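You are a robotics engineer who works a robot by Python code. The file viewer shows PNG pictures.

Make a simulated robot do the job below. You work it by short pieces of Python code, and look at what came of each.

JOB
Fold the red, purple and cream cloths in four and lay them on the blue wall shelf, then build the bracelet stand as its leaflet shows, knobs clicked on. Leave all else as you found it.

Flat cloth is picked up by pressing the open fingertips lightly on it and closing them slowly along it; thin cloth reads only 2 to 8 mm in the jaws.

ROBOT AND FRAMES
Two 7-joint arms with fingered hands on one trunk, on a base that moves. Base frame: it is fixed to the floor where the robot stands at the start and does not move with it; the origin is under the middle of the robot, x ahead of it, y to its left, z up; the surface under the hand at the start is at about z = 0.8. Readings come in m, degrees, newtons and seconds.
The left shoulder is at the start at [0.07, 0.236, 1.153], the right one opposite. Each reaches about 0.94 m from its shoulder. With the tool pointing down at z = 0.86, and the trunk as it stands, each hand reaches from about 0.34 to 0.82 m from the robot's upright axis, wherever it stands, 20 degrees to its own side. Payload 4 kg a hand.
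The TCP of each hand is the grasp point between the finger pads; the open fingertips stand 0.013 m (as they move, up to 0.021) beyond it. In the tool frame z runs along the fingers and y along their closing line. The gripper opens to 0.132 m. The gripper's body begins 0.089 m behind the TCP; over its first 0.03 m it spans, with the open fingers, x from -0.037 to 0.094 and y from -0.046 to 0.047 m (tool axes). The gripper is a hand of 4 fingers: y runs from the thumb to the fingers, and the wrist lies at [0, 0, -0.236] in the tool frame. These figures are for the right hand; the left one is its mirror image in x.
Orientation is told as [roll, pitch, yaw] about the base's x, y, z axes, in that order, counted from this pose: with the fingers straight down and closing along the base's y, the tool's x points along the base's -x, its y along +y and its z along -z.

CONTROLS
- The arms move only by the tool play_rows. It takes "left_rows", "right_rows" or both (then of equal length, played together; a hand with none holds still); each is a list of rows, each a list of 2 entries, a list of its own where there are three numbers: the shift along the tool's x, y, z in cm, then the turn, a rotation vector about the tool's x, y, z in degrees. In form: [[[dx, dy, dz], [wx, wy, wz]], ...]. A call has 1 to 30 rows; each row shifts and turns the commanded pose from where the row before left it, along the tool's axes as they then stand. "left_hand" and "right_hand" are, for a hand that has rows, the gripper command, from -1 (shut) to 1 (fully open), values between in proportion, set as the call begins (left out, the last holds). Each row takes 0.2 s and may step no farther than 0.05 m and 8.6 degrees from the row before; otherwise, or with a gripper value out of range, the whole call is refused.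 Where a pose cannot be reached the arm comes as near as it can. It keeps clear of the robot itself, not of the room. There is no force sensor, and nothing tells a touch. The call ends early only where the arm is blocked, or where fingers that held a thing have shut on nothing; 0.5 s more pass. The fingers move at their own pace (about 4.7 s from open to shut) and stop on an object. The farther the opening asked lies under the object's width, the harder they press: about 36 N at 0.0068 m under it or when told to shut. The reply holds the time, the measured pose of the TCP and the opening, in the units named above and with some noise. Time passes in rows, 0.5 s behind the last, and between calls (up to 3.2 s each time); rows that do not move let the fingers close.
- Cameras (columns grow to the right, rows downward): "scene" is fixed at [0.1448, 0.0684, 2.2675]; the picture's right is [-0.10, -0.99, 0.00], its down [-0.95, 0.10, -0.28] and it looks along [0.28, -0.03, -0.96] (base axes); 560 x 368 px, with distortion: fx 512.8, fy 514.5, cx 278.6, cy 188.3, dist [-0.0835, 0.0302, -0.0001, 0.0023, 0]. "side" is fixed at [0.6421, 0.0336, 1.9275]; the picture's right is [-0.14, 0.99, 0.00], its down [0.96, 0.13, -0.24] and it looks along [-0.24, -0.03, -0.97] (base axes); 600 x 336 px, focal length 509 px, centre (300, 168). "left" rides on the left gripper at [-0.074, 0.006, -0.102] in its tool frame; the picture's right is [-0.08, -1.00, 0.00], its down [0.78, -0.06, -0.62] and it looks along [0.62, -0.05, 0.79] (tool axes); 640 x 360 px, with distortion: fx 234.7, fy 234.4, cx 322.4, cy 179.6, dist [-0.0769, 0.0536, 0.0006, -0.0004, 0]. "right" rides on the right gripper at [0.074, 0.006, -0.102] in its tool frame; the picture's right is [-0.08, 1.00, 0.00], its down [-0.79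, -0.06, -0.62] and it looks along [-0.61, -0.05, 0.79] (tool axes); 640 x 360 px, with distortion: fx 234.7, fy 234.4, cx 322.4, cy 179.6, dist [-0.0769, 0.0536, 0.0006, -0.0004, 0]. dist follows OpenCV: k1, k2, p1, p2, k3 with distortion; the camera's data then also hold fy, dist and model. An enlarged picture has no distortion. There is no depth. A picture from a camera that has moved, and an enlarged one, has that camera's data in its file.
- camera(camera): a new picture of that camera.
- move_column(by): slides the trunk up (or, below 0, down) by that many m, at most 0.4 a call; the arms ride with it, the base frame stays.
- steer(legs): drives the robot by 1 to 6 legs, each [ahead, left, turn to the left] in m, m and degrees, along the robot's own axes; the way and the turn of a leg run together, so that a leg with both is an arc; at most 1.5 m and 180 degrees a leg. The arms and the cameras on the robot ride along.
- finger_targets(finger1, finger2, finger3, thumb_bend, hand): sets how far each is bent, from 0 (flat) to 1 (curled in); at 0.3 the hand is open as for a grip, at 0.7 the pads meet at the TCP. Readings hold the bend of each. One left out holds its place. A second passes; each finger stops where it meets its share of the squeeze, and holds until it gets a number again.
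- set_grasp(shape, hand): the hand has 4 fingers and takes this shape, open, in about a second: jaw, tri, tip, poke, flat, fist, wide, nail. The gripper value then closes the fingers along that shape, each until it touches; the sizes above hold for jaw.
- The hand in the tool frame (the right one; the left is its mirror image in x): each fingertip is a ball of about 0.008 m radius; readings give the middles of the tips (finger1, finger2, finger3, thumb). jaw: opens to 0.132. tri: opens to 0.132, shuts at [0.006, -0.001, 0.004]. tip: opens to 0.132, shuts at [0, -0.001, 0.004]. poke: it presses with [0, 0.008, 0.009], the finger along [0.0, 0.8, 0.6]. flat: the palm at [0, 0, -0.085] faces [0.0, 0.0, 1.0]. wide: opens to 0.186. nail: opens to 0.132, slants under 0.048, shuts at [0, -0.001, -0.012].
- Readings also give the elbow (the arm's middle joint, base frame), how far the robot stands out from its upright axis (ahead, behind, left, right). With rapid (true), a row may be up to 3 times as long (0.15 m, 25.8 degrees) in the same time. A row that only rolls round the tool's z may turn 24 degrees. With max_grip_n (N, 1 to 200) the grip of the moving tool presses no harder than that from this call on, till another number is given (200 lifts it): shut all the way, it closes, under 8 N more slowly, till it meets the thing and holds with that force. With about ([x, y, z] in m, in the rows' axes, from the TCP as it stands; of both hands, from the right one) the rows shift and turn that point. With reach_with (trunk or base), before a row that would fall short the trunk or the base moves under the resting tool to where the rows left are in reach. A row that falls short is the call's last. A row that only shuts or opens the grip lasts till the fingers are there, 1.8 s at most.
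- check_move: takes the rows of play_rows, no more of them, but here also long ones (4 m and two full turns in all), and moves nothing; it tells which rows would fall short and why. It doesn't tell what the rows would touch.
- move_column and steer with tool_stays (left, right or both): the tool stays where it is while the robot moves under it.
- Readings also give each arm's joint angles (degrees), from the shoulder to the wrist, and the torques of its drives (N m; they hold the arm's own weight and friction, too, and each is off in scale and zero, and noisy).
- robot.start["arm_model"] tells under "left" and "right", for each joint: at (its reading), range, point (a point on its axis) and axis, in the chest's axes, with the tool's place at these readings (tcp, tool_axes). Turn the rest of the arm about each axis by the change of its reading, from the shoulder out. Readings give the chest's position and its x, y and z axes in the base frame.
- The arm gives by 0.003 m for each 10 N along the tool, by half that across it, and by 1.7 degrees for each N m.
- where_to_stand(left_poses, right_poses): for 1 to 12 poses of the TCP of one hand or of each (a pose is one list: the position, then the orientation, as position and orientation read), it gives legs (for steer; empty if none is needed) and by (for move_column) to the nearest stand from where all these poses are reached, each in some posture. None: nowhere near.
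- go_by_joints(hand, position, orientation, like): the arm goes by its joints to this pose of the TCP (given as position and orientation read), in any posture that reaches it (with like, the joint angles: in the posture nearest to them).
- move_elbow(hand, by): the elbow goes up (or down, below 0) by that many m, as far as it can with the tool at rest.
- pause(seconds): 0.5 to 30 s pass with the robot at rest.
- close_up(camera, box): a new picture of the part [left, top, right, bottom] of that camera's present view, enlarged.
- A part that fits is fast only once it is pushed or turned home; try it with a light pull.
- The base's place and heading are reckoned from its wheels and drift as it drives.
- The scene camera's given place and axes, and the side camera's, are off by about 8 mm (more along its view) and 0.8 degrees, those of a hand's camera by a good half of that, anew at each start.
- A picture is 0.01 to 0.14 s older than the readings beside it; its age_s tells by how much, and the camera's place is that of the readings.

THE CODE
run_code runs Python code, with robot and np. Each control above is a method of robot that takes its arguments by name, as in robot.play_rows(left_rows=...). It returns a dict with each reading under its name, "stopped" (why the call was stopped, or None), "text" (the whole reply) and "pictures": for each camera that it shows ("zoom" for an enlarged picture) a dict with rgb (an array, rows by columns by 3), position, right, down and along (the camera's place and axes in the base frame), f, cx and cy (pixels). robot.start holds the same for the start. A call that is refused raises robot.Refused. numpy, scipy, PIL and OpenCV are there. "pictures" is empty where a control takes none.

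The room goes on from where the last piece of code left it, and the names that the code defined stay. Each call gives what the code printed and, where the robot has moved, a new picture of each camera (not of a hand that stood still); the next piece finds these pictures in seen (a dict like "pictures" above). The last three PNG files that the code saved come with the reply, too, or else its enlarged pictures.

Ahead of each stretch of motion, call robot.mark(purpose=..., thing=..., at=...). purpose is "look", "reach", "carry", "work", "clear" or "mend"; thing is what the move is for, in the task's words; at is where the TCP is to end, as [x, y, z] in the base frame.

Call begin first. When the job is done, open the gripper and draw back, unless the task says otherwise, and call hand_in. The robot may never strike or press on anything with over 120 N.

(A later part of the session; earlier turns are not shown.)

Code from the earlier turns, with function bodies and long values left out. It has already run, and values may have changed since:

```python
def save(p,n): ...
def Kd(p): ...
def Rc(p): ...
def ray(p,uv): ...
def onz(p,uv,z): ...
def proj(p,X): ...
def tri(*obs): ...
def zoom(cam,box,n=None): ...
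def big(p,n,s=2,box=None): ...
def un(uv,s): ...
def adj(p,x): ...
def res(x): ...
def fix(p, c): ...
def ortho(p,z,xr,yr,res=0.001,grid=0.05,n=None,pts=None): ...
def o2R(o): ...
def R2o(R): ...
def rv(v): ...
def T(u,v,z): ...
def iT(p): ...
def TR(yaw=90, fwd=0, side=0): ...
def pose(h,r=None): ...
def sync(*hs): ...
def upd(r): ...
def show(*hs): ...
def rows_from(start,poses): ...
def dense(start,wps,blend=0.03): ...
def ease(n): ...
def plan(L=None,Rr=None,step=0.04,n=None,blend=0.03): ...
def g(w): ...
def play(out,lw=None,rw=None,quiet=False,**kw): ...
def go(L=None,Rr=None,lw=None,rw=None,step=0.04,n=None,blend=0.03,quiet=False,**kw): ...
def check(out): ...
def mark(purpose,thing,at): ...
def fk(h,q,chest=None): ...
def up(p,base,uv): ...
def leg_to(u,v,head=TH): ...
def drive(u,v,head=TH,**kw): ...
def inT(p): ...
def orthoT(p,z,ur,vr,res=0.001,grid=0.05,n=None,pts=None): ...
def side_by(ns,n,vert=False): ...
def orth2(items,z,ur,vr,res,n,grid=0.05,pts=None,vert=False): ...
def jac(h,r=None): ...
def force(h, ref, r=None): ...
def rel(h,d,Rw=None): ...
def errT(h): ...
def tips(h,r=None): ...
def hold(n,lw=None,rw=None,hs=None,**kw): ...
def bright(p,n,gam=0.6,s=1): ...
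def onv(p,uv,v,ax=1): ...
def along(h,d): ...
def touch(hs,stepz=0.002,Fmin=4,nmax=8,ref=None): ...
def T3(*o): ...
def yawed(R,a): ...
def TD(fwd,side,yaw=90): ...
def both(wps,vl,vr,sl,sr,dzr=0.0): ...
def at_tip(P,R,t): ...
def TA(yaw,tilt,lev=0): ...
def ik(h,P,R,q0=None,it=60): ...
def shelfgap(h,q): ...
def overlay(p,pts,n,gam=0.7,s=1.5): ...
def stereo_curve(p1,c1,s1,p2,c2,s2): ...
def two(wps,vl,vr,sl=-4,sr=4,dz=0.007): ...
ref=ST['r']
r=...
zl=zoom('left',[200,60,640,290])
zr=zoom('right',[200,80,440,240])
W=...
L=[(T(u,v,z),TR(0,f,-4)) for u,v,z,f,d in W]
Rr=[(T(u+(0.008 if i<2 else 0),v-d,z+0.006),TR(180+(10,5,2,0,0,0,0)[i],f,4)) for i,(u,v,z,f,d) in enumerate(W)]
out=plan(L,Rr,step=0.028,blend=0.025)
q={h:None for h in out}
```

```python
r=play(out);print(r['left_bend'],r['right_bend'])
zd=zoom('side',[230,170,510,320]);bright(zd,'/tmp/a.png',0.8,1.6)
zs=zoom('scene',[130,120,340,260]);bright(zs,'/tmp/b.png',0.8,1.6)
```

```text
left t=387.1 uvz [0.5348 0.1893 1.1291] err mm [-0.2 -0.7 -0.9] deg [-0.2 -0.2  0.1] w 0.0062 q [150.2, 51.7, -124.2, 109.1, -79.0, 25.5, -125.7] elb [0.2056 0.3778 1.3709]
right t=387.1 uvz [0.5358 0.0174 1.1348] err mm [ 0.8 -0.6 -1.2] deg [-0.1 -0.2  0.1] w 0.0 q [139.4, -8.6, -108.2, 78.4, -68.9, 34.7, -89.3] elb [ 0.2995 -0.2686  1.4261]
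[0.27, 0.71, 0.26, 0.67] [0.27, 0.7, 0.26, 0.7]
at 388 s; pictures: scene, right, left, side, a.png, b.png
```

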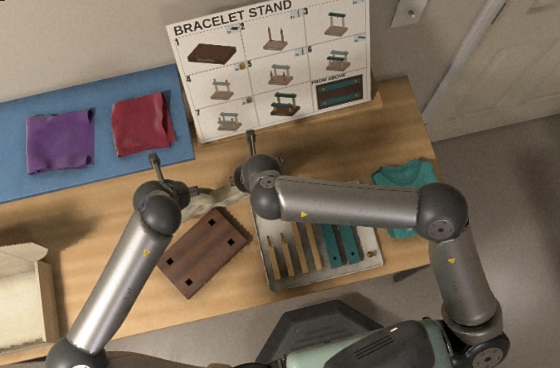

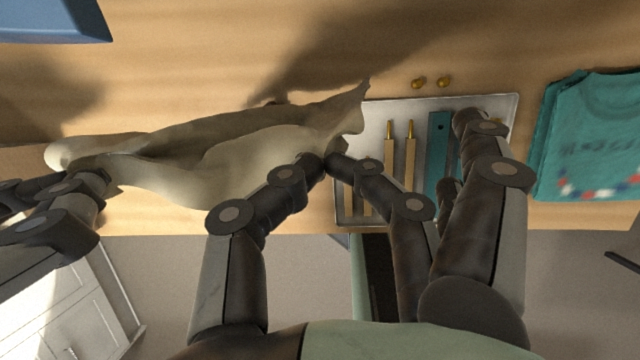

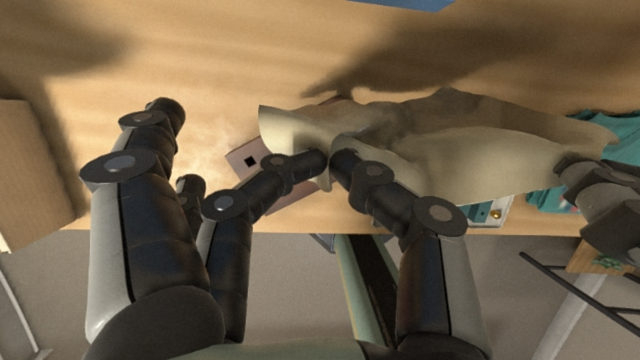

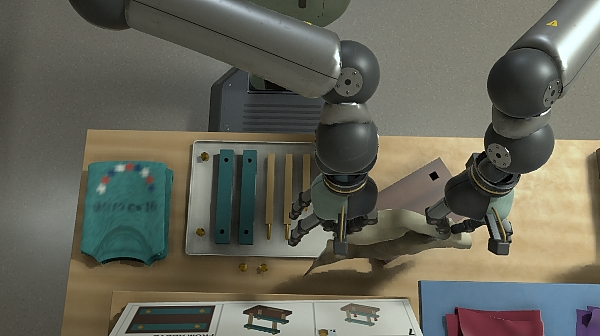

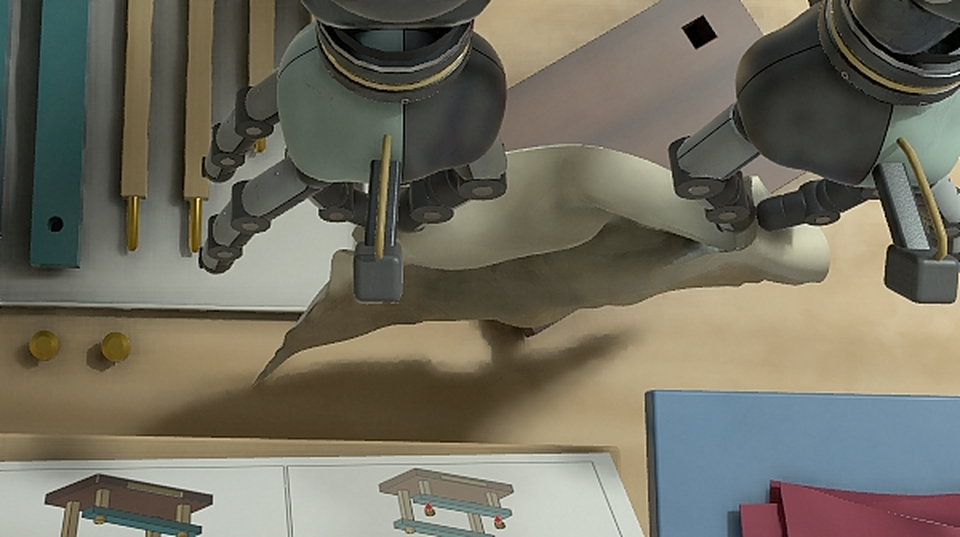

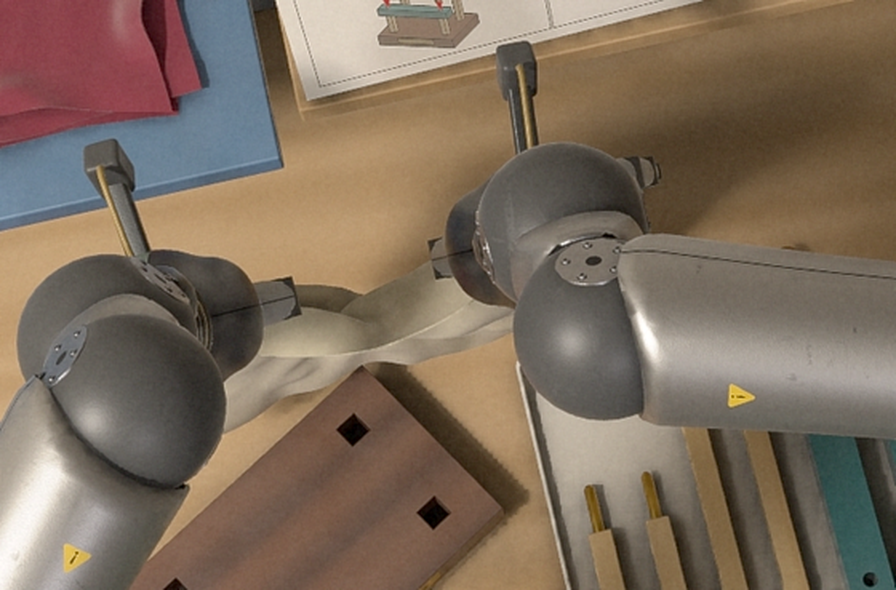

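```python
mark('carry','cream cloth',T(0.535,0.19,1.40))
r=upd(robot.move_column(by=0.27));sync();show()
zd=zoom('side',[240,160,560,330]);bright(zd,'/tmp/a.png',0.8,1.6)
zs=zoom('scene',[90,120,310,260]);bright(zs,'/tmp/b.png',0.8,1.6)
zr=zoom('right',[0,50,420,286]);bright(zr,'/tmp/c.png',0.8,1.5)
```

```text
left t=392.1 uvz [0.5358 0.1894 1.3976] err mm [0. 0. 0.] deg [0. 0. 0.] w 0.0062 q [150.2, 51.7, -124.3, 109.3, -78.9, 25.5, -125.5] elb [0.2055 0.3778 1.64  ]
right t=392.1 uvz [0.536  0.0176 1.4044] err mm [0. 0. 0.] deg [0. 0. 0.] w 0.0 q [139.4, -8.5, -108.2, 78.5, -69.0, 34.8, -89.3] elb [ 0.2985 -0.2683  1.6961]
at 393 s; pictures: scene, right, left, side, a.png, b.png, c.png
```

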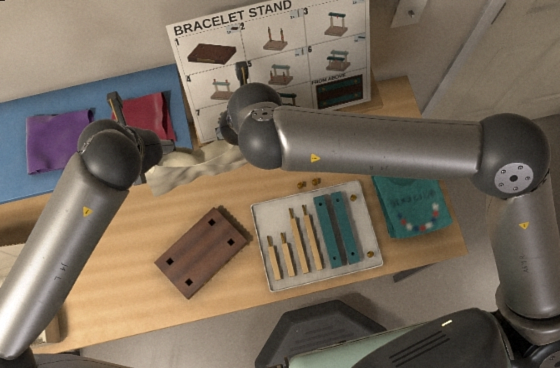

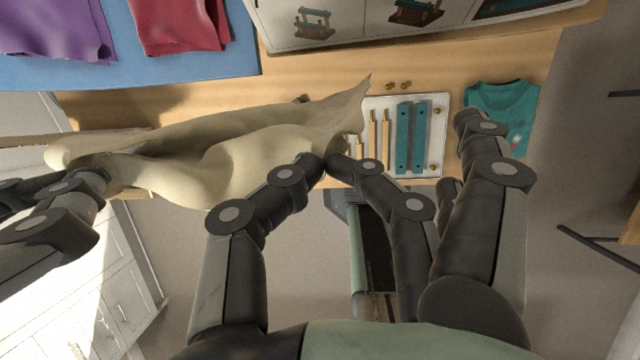

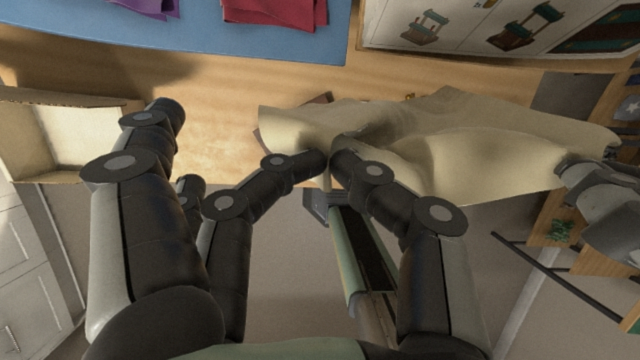

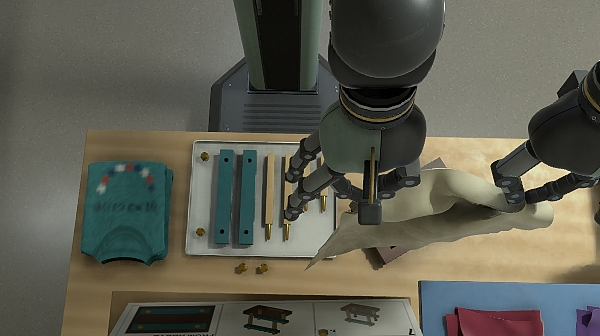

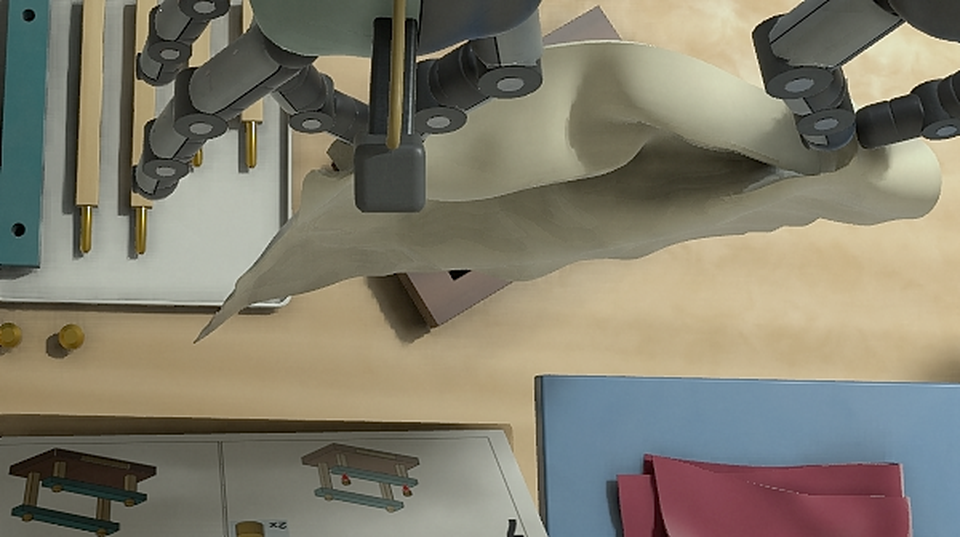

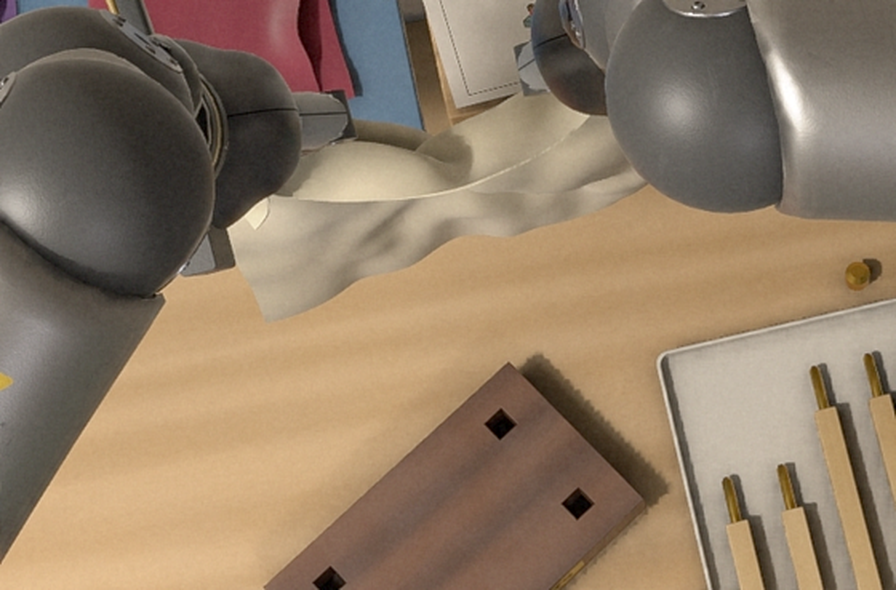

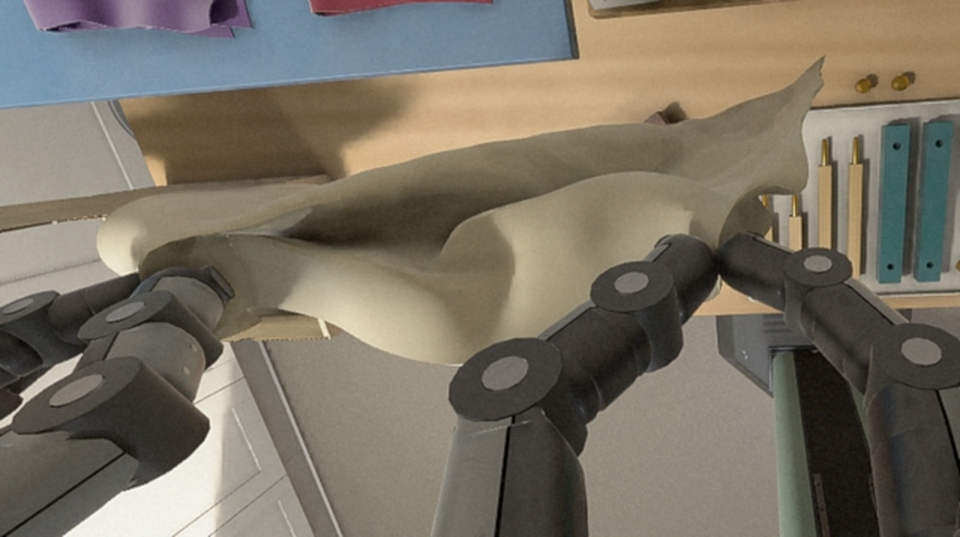

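```python
zsf=fix(zs,'scene');zdf=fix(zd,'side')
print('BR');T3((zdf,un((195,343),1.6)),(zr,un((825,55),1.5)))
zl=zoom('left',[230,70,370,200]);bright(zl,'/tmp/a.png',0.7,1.5)
zr2=zoom('right',[290,60,400,200]);bright(zr2,'/tmp/b.png',0.7,1.5)
print('BL');T3((zsf,un((270,322),1.6)),(seen['left'],(259,106)))
es=[(275,197),(310,200),(350,201),(390,201),(420,198),(445,193),(470,186),(500,174),(530,160),(560,141),(587,117)]
er=[(220,340),(260,322),(290,318),(320,326),(360,343),(410,358),(460,363)]
ed=[(545,43),(600,40),(650,47),(700,66),(760,92),(795,110)]
E=stereo_curve(zsf,es,1.6,zdf,ed,1.6)
```

```text
BR
[ 0.6032 -0.0373  1.1208] [0.0011, 0.0011]
BL
[0.55   0.2626 1.0988] [0.0067, 0.0067]
(275, 197) [0.522 0.196 1.35 ] [0.0039, 0.0039]
(310, 200) [0.518 0.183 1.353] [0.0, 0.0]
(350, 201) [0.511 0.164 1.358] [0.0001, 0.0001]
(390, 201) [0.505 0.146 1.363] [0.0001, 0.0001]
(420, 198) [0.502 0.132 1.367] [0.0001, 0.0001]
(445, 193) [0.501 0.12  1.369] [0.0, 0.0]
(470, 186) [0.501 0.108 1.372] [0.0001, 0.0001]
(500, 174) [0.502 0.093 1.374] [0.0, 0.0]
(530, 160) [0.504 0.083 1.384] [0.0047, 0.0047]
(560, 141) [0.506 0.073 1.399] [0.0107, 0.0107]
(587, 117) [0.509 0.063 1.418] [0.0158, 0.0158]
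at 393 s; pictures: a.png, b.png
```

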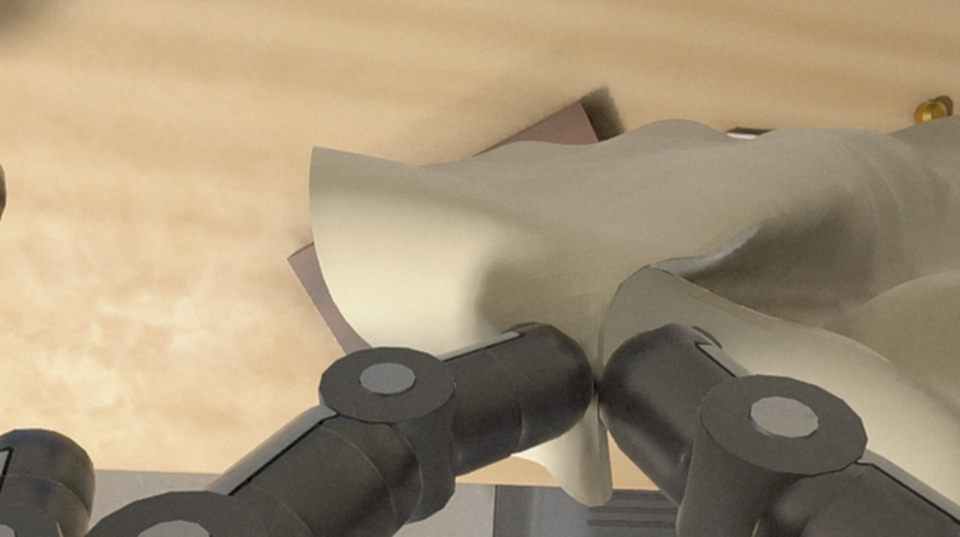

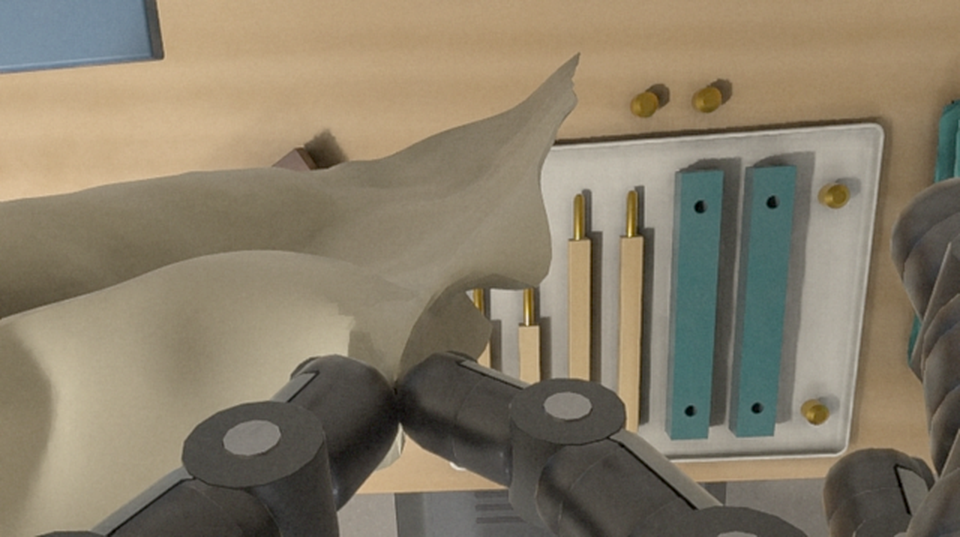

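```python
for uv in((135,312),(110,270),(75,200),(45,100)): print(uv,iT(onz(seen['right'],uv,0.0)))
for uv in((85,325),(50,255),(15,190)): print('L',uv,iT(onz(seen['left'],uv,0.0)))
out=plan([(T(0.512,0.122,1.405),TR(0,18,-4))],[(T(0.512,-0.078,1.412),TR(180,18,4))],step=0.02);c=check(out)
mark('carry','cream cloth',T(0.575,0.845,1.405))
if c.startswith('every'):
    r=play(out);print(r['left_bend'],r['right_bend'])
    zd=zoom('side',[170,150,490,320]);bright(zd,'/tmp/a.png',0.8,1.6)
    zs=zoom('scene',[130,110,350,250]);bright(zs,'/tmp/b.png',0.8,1.6)
    zr=zoom('right',[0,50,420,286]);bright(zr,'/tmp/c.png',0.8,1.5)
```

```text
(135, 312) [-1.3268  2.1819  0.    ]
(110, 270) [-0.8002  2.2355  0.    ]
(75, 200) [-0.0798  2.2342  0.    ]
(45, 100) [0.6742 2.0499 0.    ]
L (85, 325) [-1.2791  1.8076  0.    ]
L (50, 255) [-0.6081  1.861   0.    ]
L (15, 190) [-0.1206  1.8869  0.    ]
every row is in reach
left fingertips at the last pose, as now bent (base frame): [[0.506, 0.263, 1.404], [0.493, 0.189, 1.402], [0.463, 0.257, 1.39], [0.495, 0.171, 1.405]]
right fingertips at the last pose, as now bent (base frame): [[0.549, -0.088, 1.41], [0.52, -0.021, 1.406], [0.506, -0.094, 1.396], [0.517, -0.004, 1.409]]
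left t=394.4 uvz [0.5116 0.1223 1.4066] err mm [-0.4  0.3  1.6] deg [-0.1  0.3  0.1] w 0.0062 q [149.1, 46.4, -117.8, 114.8, -78.1, 27.9, -113.3] elb [0.2188 0.3541 1.6601]
right t=394.4 uvz [ 0.5116 -0.0775  1.4124] err mm [-0.4  0.5  0.4] deg [0.1 0.3 0.1] w 0.0 q [141.3, 8.3, -105.5, 97.7, -70.5, 31.3, -87.6] elb [ 0.2942 -0.3694  1.711 ]
[0.27, 0.71, 0.26, 0.67] [0.27, 0.7, 0.26, 0.7]
at 396 s; pictures: scene, right, left, side, a.png, b.png, c.png
```

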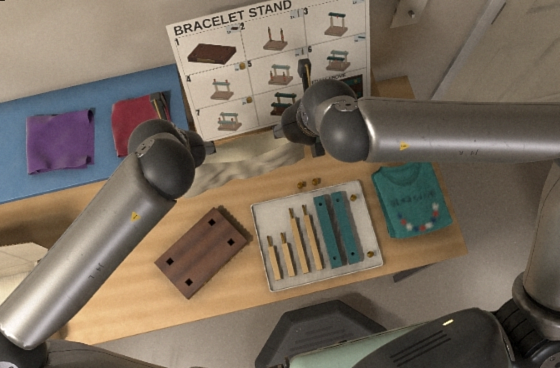

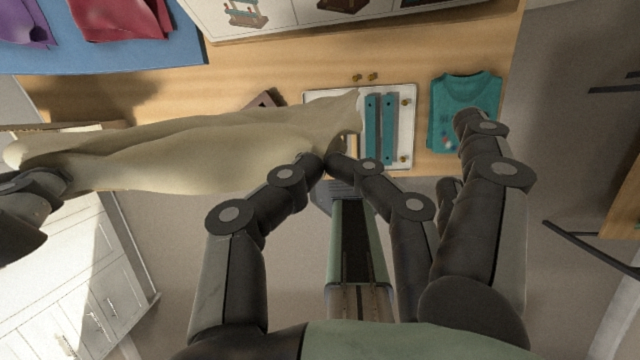

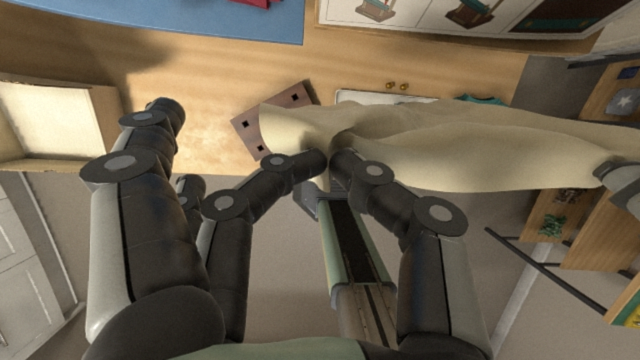

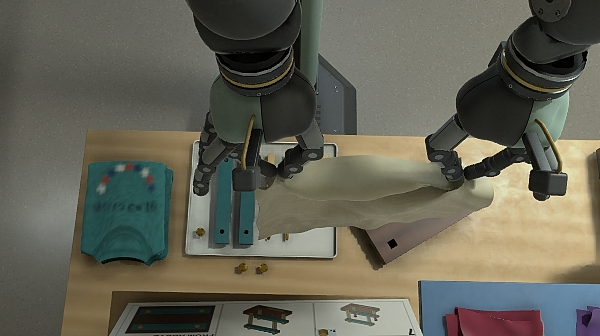

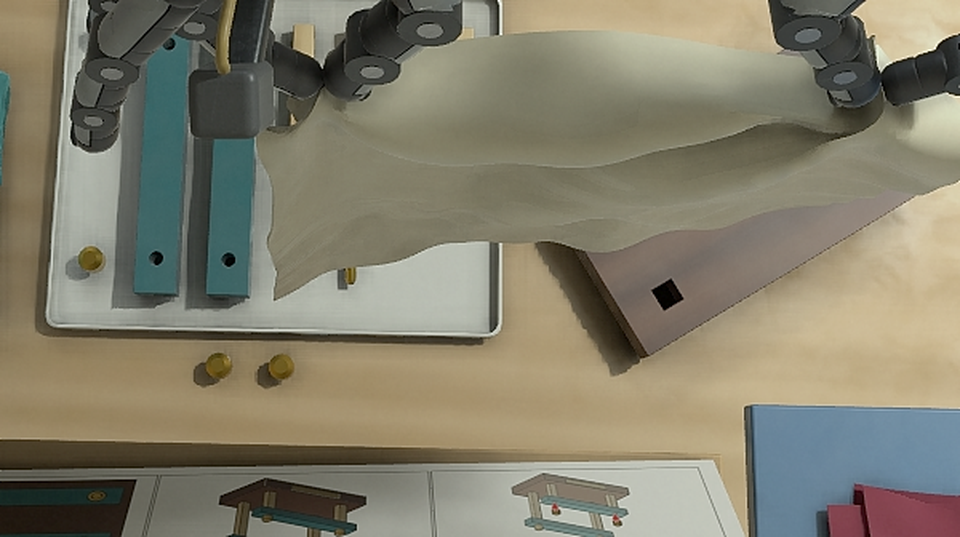

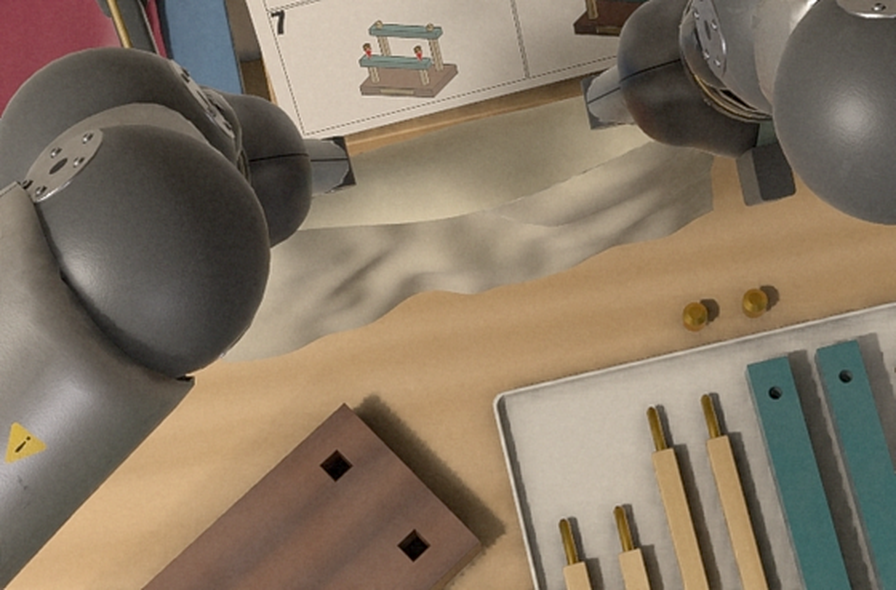

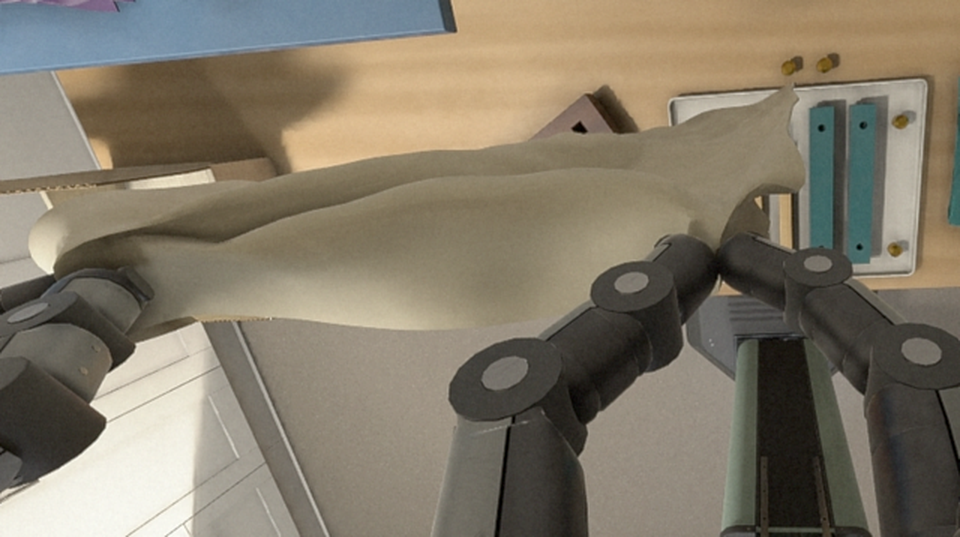

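```python
l1=leg_to(0.05,0.12);l2=[0.0,0.487,0.0]
r=upd(robot.steer(legs=[l1,l2]));sync();x,y,h=r['robot x, y, heading'];print(iT([x,y,0]),h,r.get('stopped'));show()
zr=zoom('right',[0,20,480,290]);bright(zr,'/tmp/a.png',0.8,1.5)
zl=zoom('left',[100,20,580,290]);bright(zl,'/tmp/b.png',0.8,1.5)
```

```text
[0.0522 0.6072 0.    ] 6.6 None
left t=400.5 uvz [0.5668 0.8428 1.4064] err mm [0. 0. 0.] deg [0. 0. 0.] w 0.0062 q [149.1, 46.1, -117.7, 114.9, -78.0, 27.9, -112.9] elb [0.2759 1.0734 1.6609]
right t=400.5 uvz [0.5664 0.6433 1.4125] err mm [0. 0. 0.] deg [0. 0. 0.] w 0.0 q [141.3, 8.8, -105.5, 98.0, -70.5, 31.2, -87.7] elb [0.3478 0.3474 1.711 ]
at 401 s; pictures: scene, right, left, side, a.png, b.png
```

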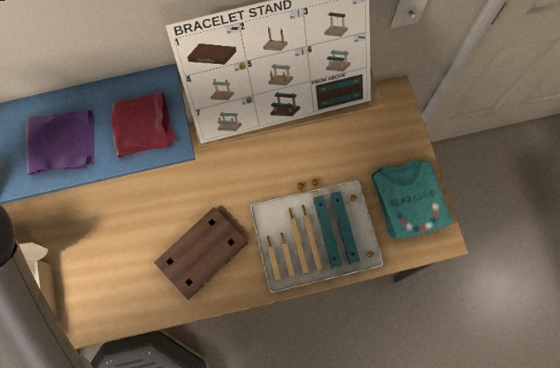

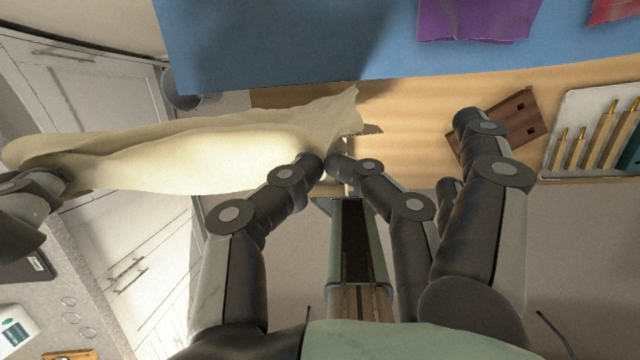

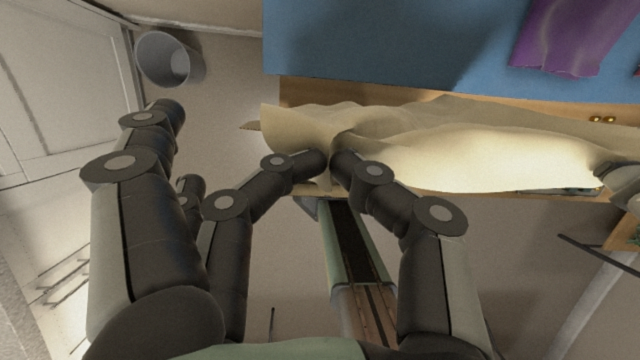

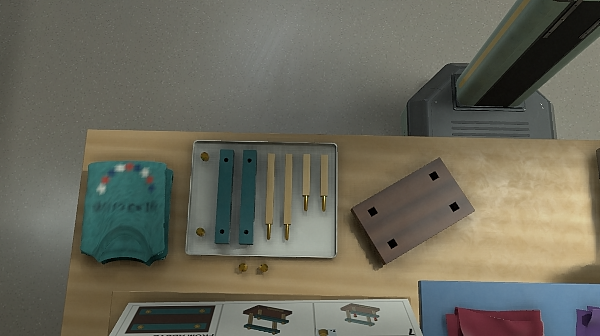

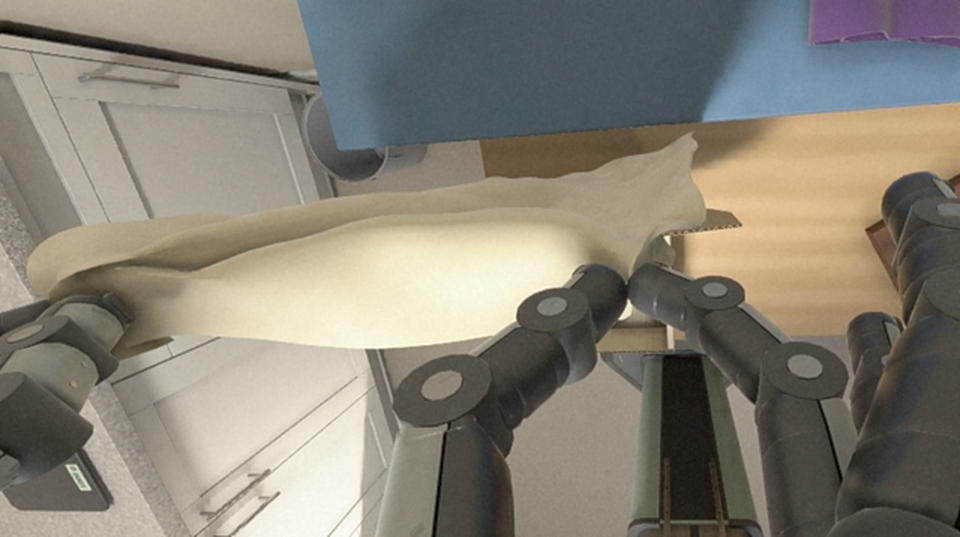

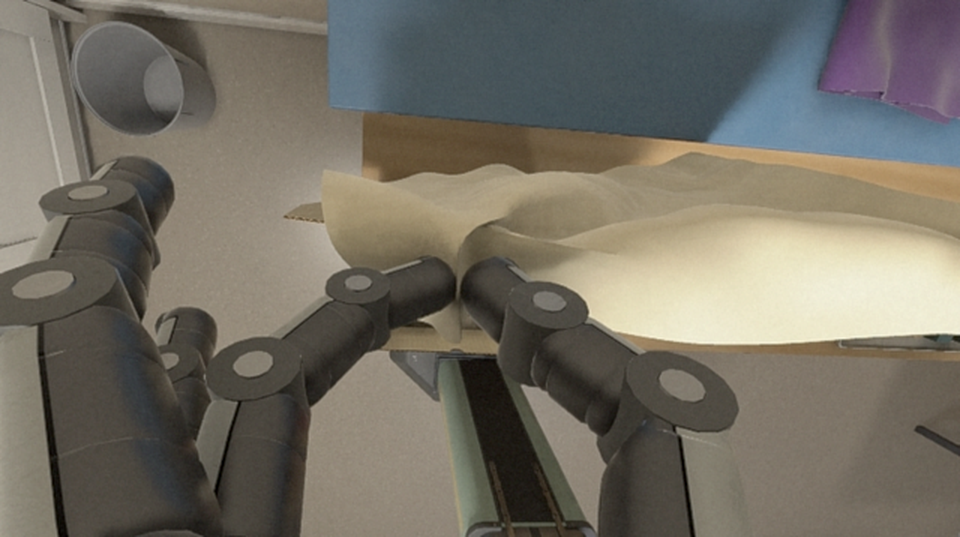

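```python
for uv,z in(((330,105),1.127),((328,5),1.127),((700,141),1.127),((820,90),1.135),((324,172),1.11)): print('L',uv,iT(onz(zl,un(uv,1.5),z)))
for uv,z in(((338,150),1.133),((900,104),1.133),((810,44),1.14),((692,133),1.125)): print('R',uv,iT(onz(zr,un(uv,1.5),z)))
L,Rr=two([(0.572,1.368,18),(0.68,1.338,18),(0.772,1.312,20)],0.828,0.628)
out=plan(L,Rr,step=0.02);c=check(out)
```

```text
L (330, 105) [0.6319 0.9132 1.127 ]
L (328, 5) [0.6981 0.9135 1.127 ]
L (700, 141) [0.6288 0.6027 1.127 ]
L (820, 90) [0.6748 0.5142 1.135 ]
L (324, 172) [0.5807 0.9214 1.11  ]
R (338, 150) [0.6248 0.9153 1.133 ]
R (900, 104) [0.6225 0.4519 1.133 ]
R (810, 44) [0.6677 0.5224 1.14  ]
R (692, 133) [0.6146 0.6082 1.125 ]
every row is in reach
left fingertips at the last pose, as now bent (base frame): [[0.679, 0.995, 1.311], [0.666, 0.921, 1.308], [0.636, 0.989, 1.296], [0.668, 0.903, 1.311]]
right fingertips at the last pose, as now bent (base frame): [[0.722, 0.642, 1.317], [0.693, 0.71, 1.313], [0.679, 0.637, 1.302], [0.69, 0.727, 1.316]]
at 402 s; pictures: scene, side
```

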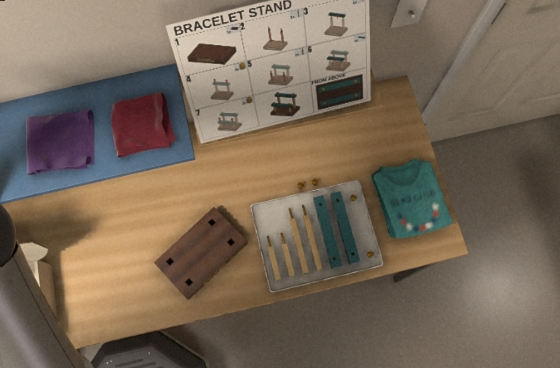

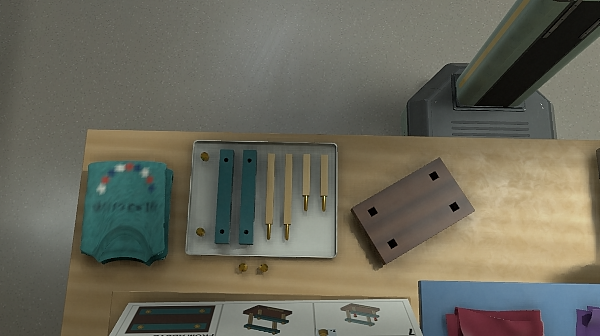

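```python
L,Rr=two([(0.575,1.366,18),(0.69,1.336,18),(0.785,1.310,21)],0.808,0.607)
out=plan(L,Rr,step=0.02);c=check(out)
mark('work','cream cloth',T(0.785,0.808,1.31))
if c.startswith('every'):
    r=play(out)
    zr=zoom('right',[130,80,430,250]);zl=zoom('left',[220,80,520,250])
    bright(zr,'/tmp/a.png',0.8,1.5);bright(zl,'/tmp/b.png',0.8,1.5)
```

```text
every row is in reach
left fingertips at the last pose, as now bent (base frame): [[0.694, 0.976, 1.309], [0.682, 0.902, 1.306], [0.652, 0.97, 1.293], [0.683, 0.884, 1.309]]
right fingertips at the last pose, as now bent (base frame): [[0.737, 0.623, 1.316], [0.708, 0.691, 1.311], [0.695, 0.618, 1.299], [0.706, 0.708, 1.314]]
left t=405.7 uvz [0.7851 0.8058 1.31  ] err mm [ 0.1 -2.2  0. ] deg [-0.1  0.1 -0.1] w 0.0062 q [125.1, 23.8, -126.9, 74.5, -59.8, 22.5, -125.6] elb [0.4076 0.9573 1.6181]
right t=405.7 uvz [0.785  0.6058 1.3174] err mm [-0.  -1.2  0.4] deg [ 0.  -0.1  0. ] w 0.0 q [122.3, -2.6, -125.2, 58.7, -59.7, 29.0, -112.6] elb [0.4265 0.411  1.614 ]
at 406 s; pictures: scene, right, left, side, a.png, b.png
```

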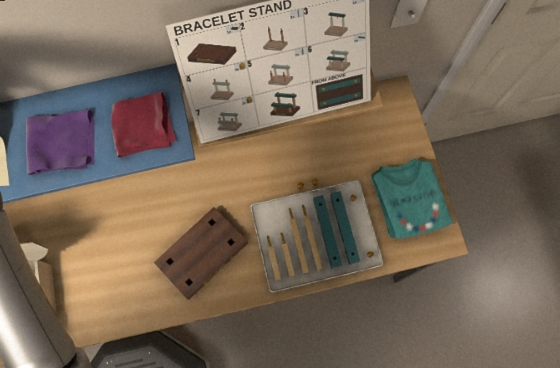

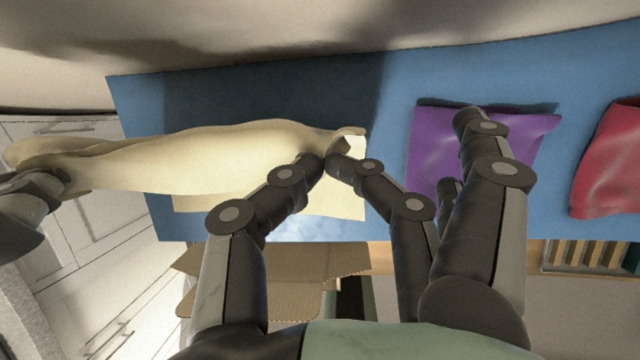

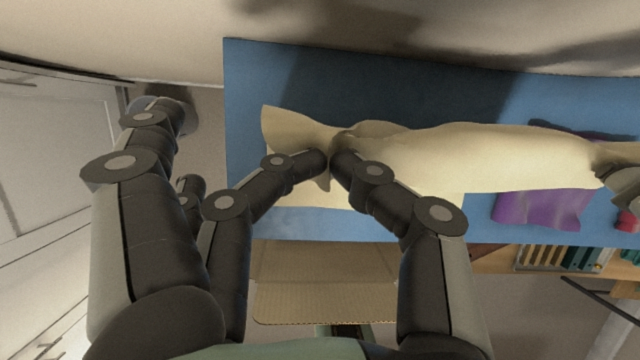

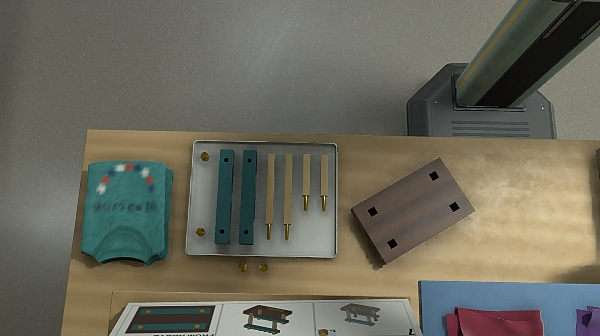

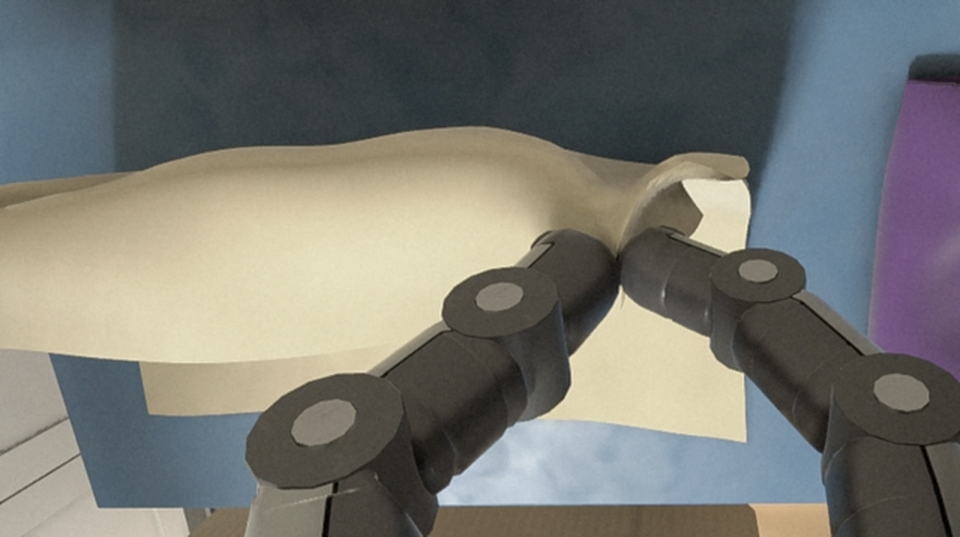

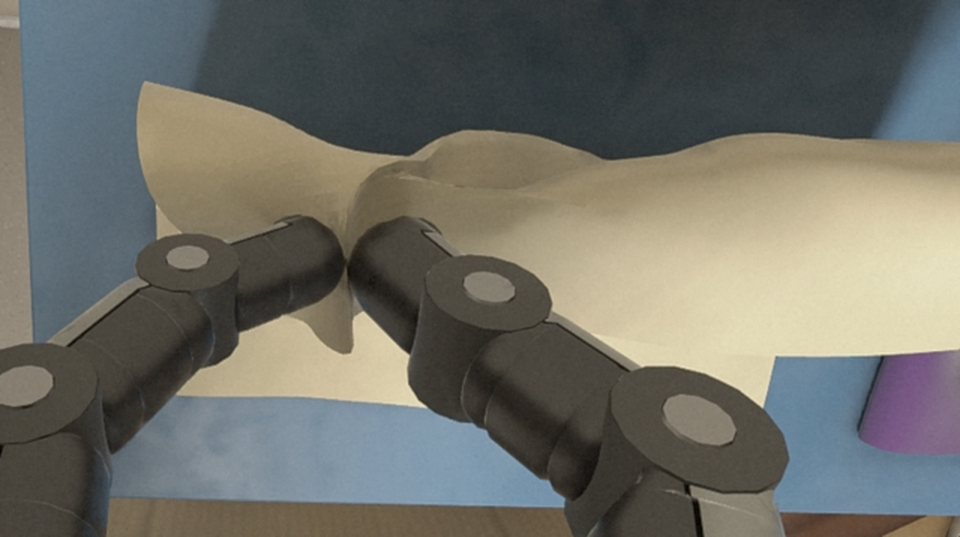

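```python
for uv in((746,442),(147,415),(550,420),(750,200)): print('R',uv,iT(onz(zr,un(uv,1.5),1.135)))
for uv in((175,395),(420,407),(156,215),(765,407)): print('L',uv,iT(onz(zl,un(uv,1.5),1.129)))
for uv in((100,507),(750,503)): print('Redge',uv,iT(onz(zr,un(uv,1.5),1.133)))
```

```text
R (746, 442) [0.6605 0.5723 1.135 ]
R (147, 415) [0.6812 0.8662 1.135 ]
R (550, 420) [0.6737 0.6626 1.135 ]
R (750, 200) [0.7713 0.5687 1.135 ]
L (175, 395) [0.6835 0.8498 1.129 ]
L (420, 407) [0.6809 0.7372 1.129 ]
L (156, 215) [0.7641 0.8584 1.129 ]
L (765, 407) [0.6859 0.564  1.129 ]
Redge (100, 507) [0.6281 0.9098 1.133 ]
Redge (750, 503) [0.6274 0.5709 1.133 ]
at 406 s; pictures: none, as the robot has not moved
```

```python
W=[(0.808,1.275,24,0),(0.788,1.253,24,.2),(0.747,1.223,23,.5),(0.717,1.195,21,.8),(0.698,1.174,18,1),(0.693,1.162,16,1)]
L=[(T(u+0.012*k,0.808+0.010*k,z),TR(0,f,-4+7*k)) for u,z,f,k in W]
Rr=[(T(u-0.012*k,0.607+0.010*k,z+0.007),TR(180,f,4-13*k)) for u,z,f,k in W]
out=plan(L,Rr,step=0.016,blend=0.02);c=check(out)
mark('work','cream cloth',T(0.705,0.818,1.162))
if c.startswith('every'):
    r=play(out)
    zr=zoom('right',[0,20,480,290]);zl=zoom('left',[160,20,640,290])
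    bright(zr,'/tmp/a.png',0.9,1.5);bright(zl,'/tmp/b.png',0.9,1.5)
```

```text
every row is in reach
left fingertips at the last pose, as now bent (base frame): [[0.614, 0.977, 1.169], [0.601, 0.903, 1.159], [0.57, 0.972, 1.156], [0.602, 0.885, 1.16]]
right fingertips at the last pose, as now bent (base frame): [[0.633, 0.623, 1.184], [0.604, 0.687, 1.165], [0.59, 0.614, 1.171], [0.601, 0.704, 1.164]]
left t=410.3 uvz [0.7052 0.8168 1.1626] err mm [ 0.2 -1.2  0.6] deg [ 0.1  0.1 -0. ] w 0.0062 q [114.7, 29.3, -125.3, 92.4, -61.5, 4.7, -118.3] elb [0.4225 0.9878 1.5591]
right t=410.3 uvz [0.6814 0.6161 1.1692] err mm [ 0.4 -0.9  0.2] deg [0.1 0.  0. ] w 0.0 q [115.6, -7.4, -126.1, 77.0, -63.8, 16.1, -98.6] elb [0.4399 0.4397 1.575 ]
at 410 s; pictures: scene, right, left, side, a.png, b.png
```

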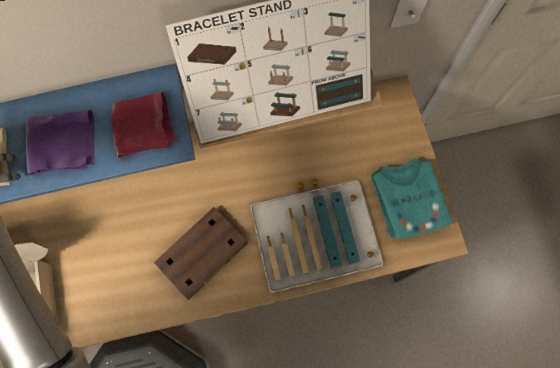

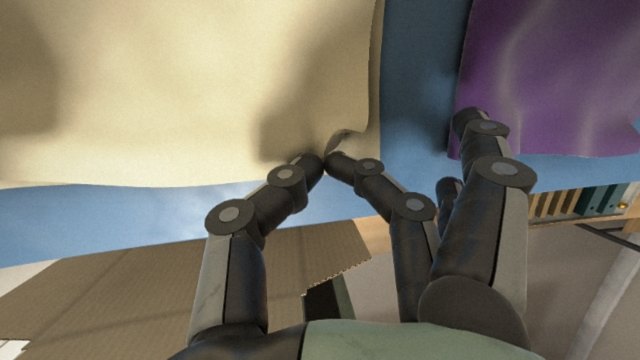

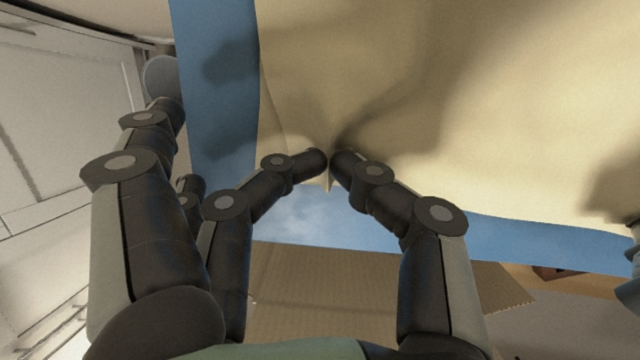

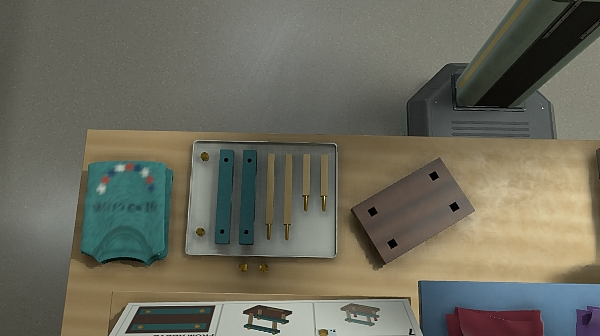

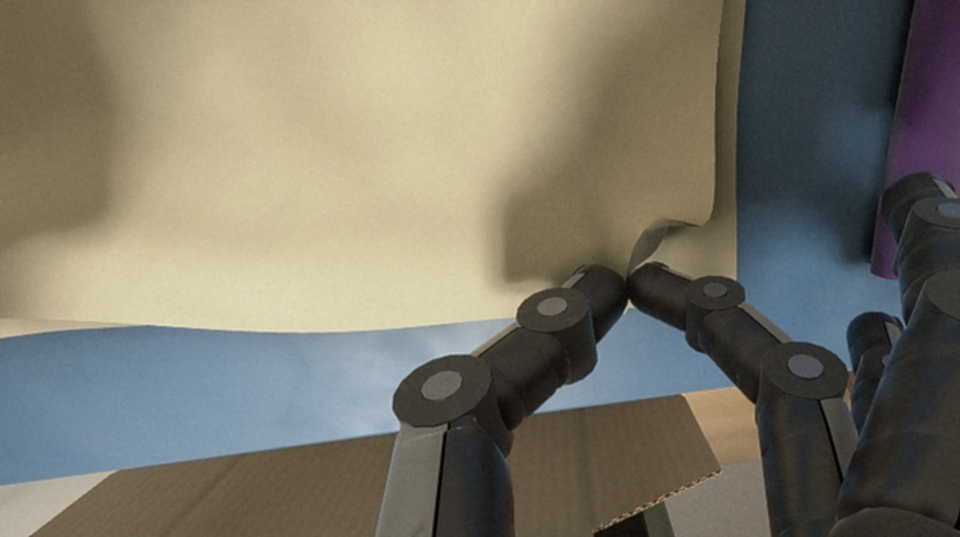

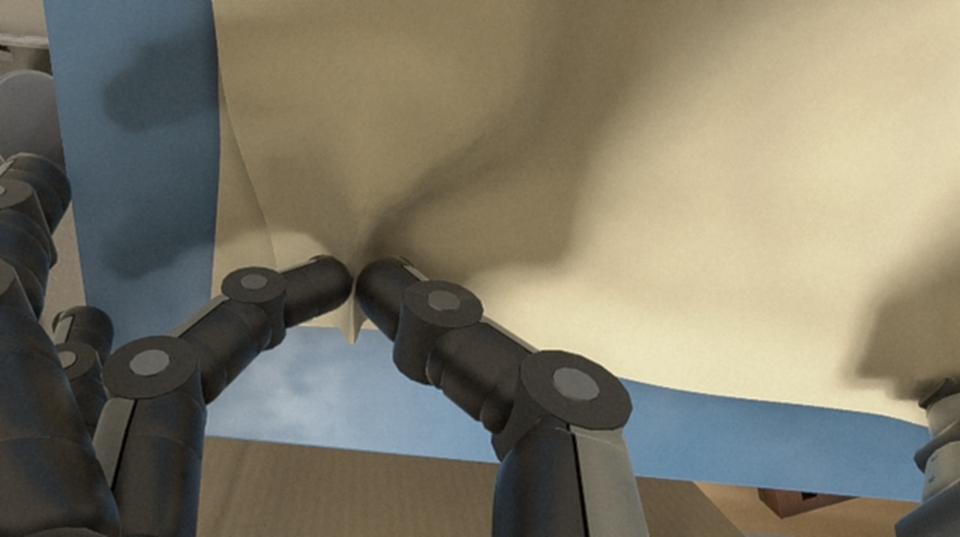

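```python
r=hold(5,lw=0.028,rw=0.028,quiet=True)
mark('reach','cream cloth',T(0.755,0.83,1.146))
r=go([rel('left',[0,0,0.03])],[rel('right',[0,0,0.035])],n=3,quiet=True)
out=plan([(T(0.752,0.828,1.20),TR(0,10,-1))],[(T(0.67,0.50,1.245),TR(180,16,0)),(T(0.53,0.36,1.25),TR(180,16,4))],step=0.045,blend=0.04);c=check(out)
if c.startswith('every'):
    r=play(out,lw=0.04,rw=0.036)
    pl_=robot.camera(camera='left')['pictures']['left']
    orth2([pl_],1.132,(0.63,0.87),(0.52,0.92),0.0004,'/tmp/a.png',0.02)
    zl=zoom('left',[160,0,640,270]);bright(zl,'/tmp/b.png',0.9,1.5)
```

```text
every row is in reach
left fingertips at the last pose, as now bent (base frame): [[0.654, 1.016, 1.215], [0.644, 0.934, 1.195], [0.609, 1.011, 1.206], [0.649, 0.888, 1.197]]
right fingertips at the last pose, as now bent (base frame): [[0.514, 0.32, 1.26], [0.487, 0.4, 1.243], [0.47, 0.317, 1.247], [0.48, 0.445, 1.248]]
left t=416.4 uvz [0.7522 0.8262 1.2003] err mm [ 0.2 -1.8  0.3] deg [ 0.4 -0.1 -0.1] w 0.0386 q [114.2, 23.7, -125.8, 71.8, -64.3, 21.5, -130.6] elb [0.4358 0.9558 1.562 ]
right t=416.4 uvz [0.5299 0.3591 1.2497] err mm [-0.1 -0.9 -0.3] deg [ 0.1 -0.1 -0.1] w 0.0367 q [137.5, 54.5, -125.4, 131.4, -67.9, 8.3, -106.1] elb [0.2855 0.102  1.5961]
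at 416 s; pictures: scene, right, left, side, a.png, b.png
```

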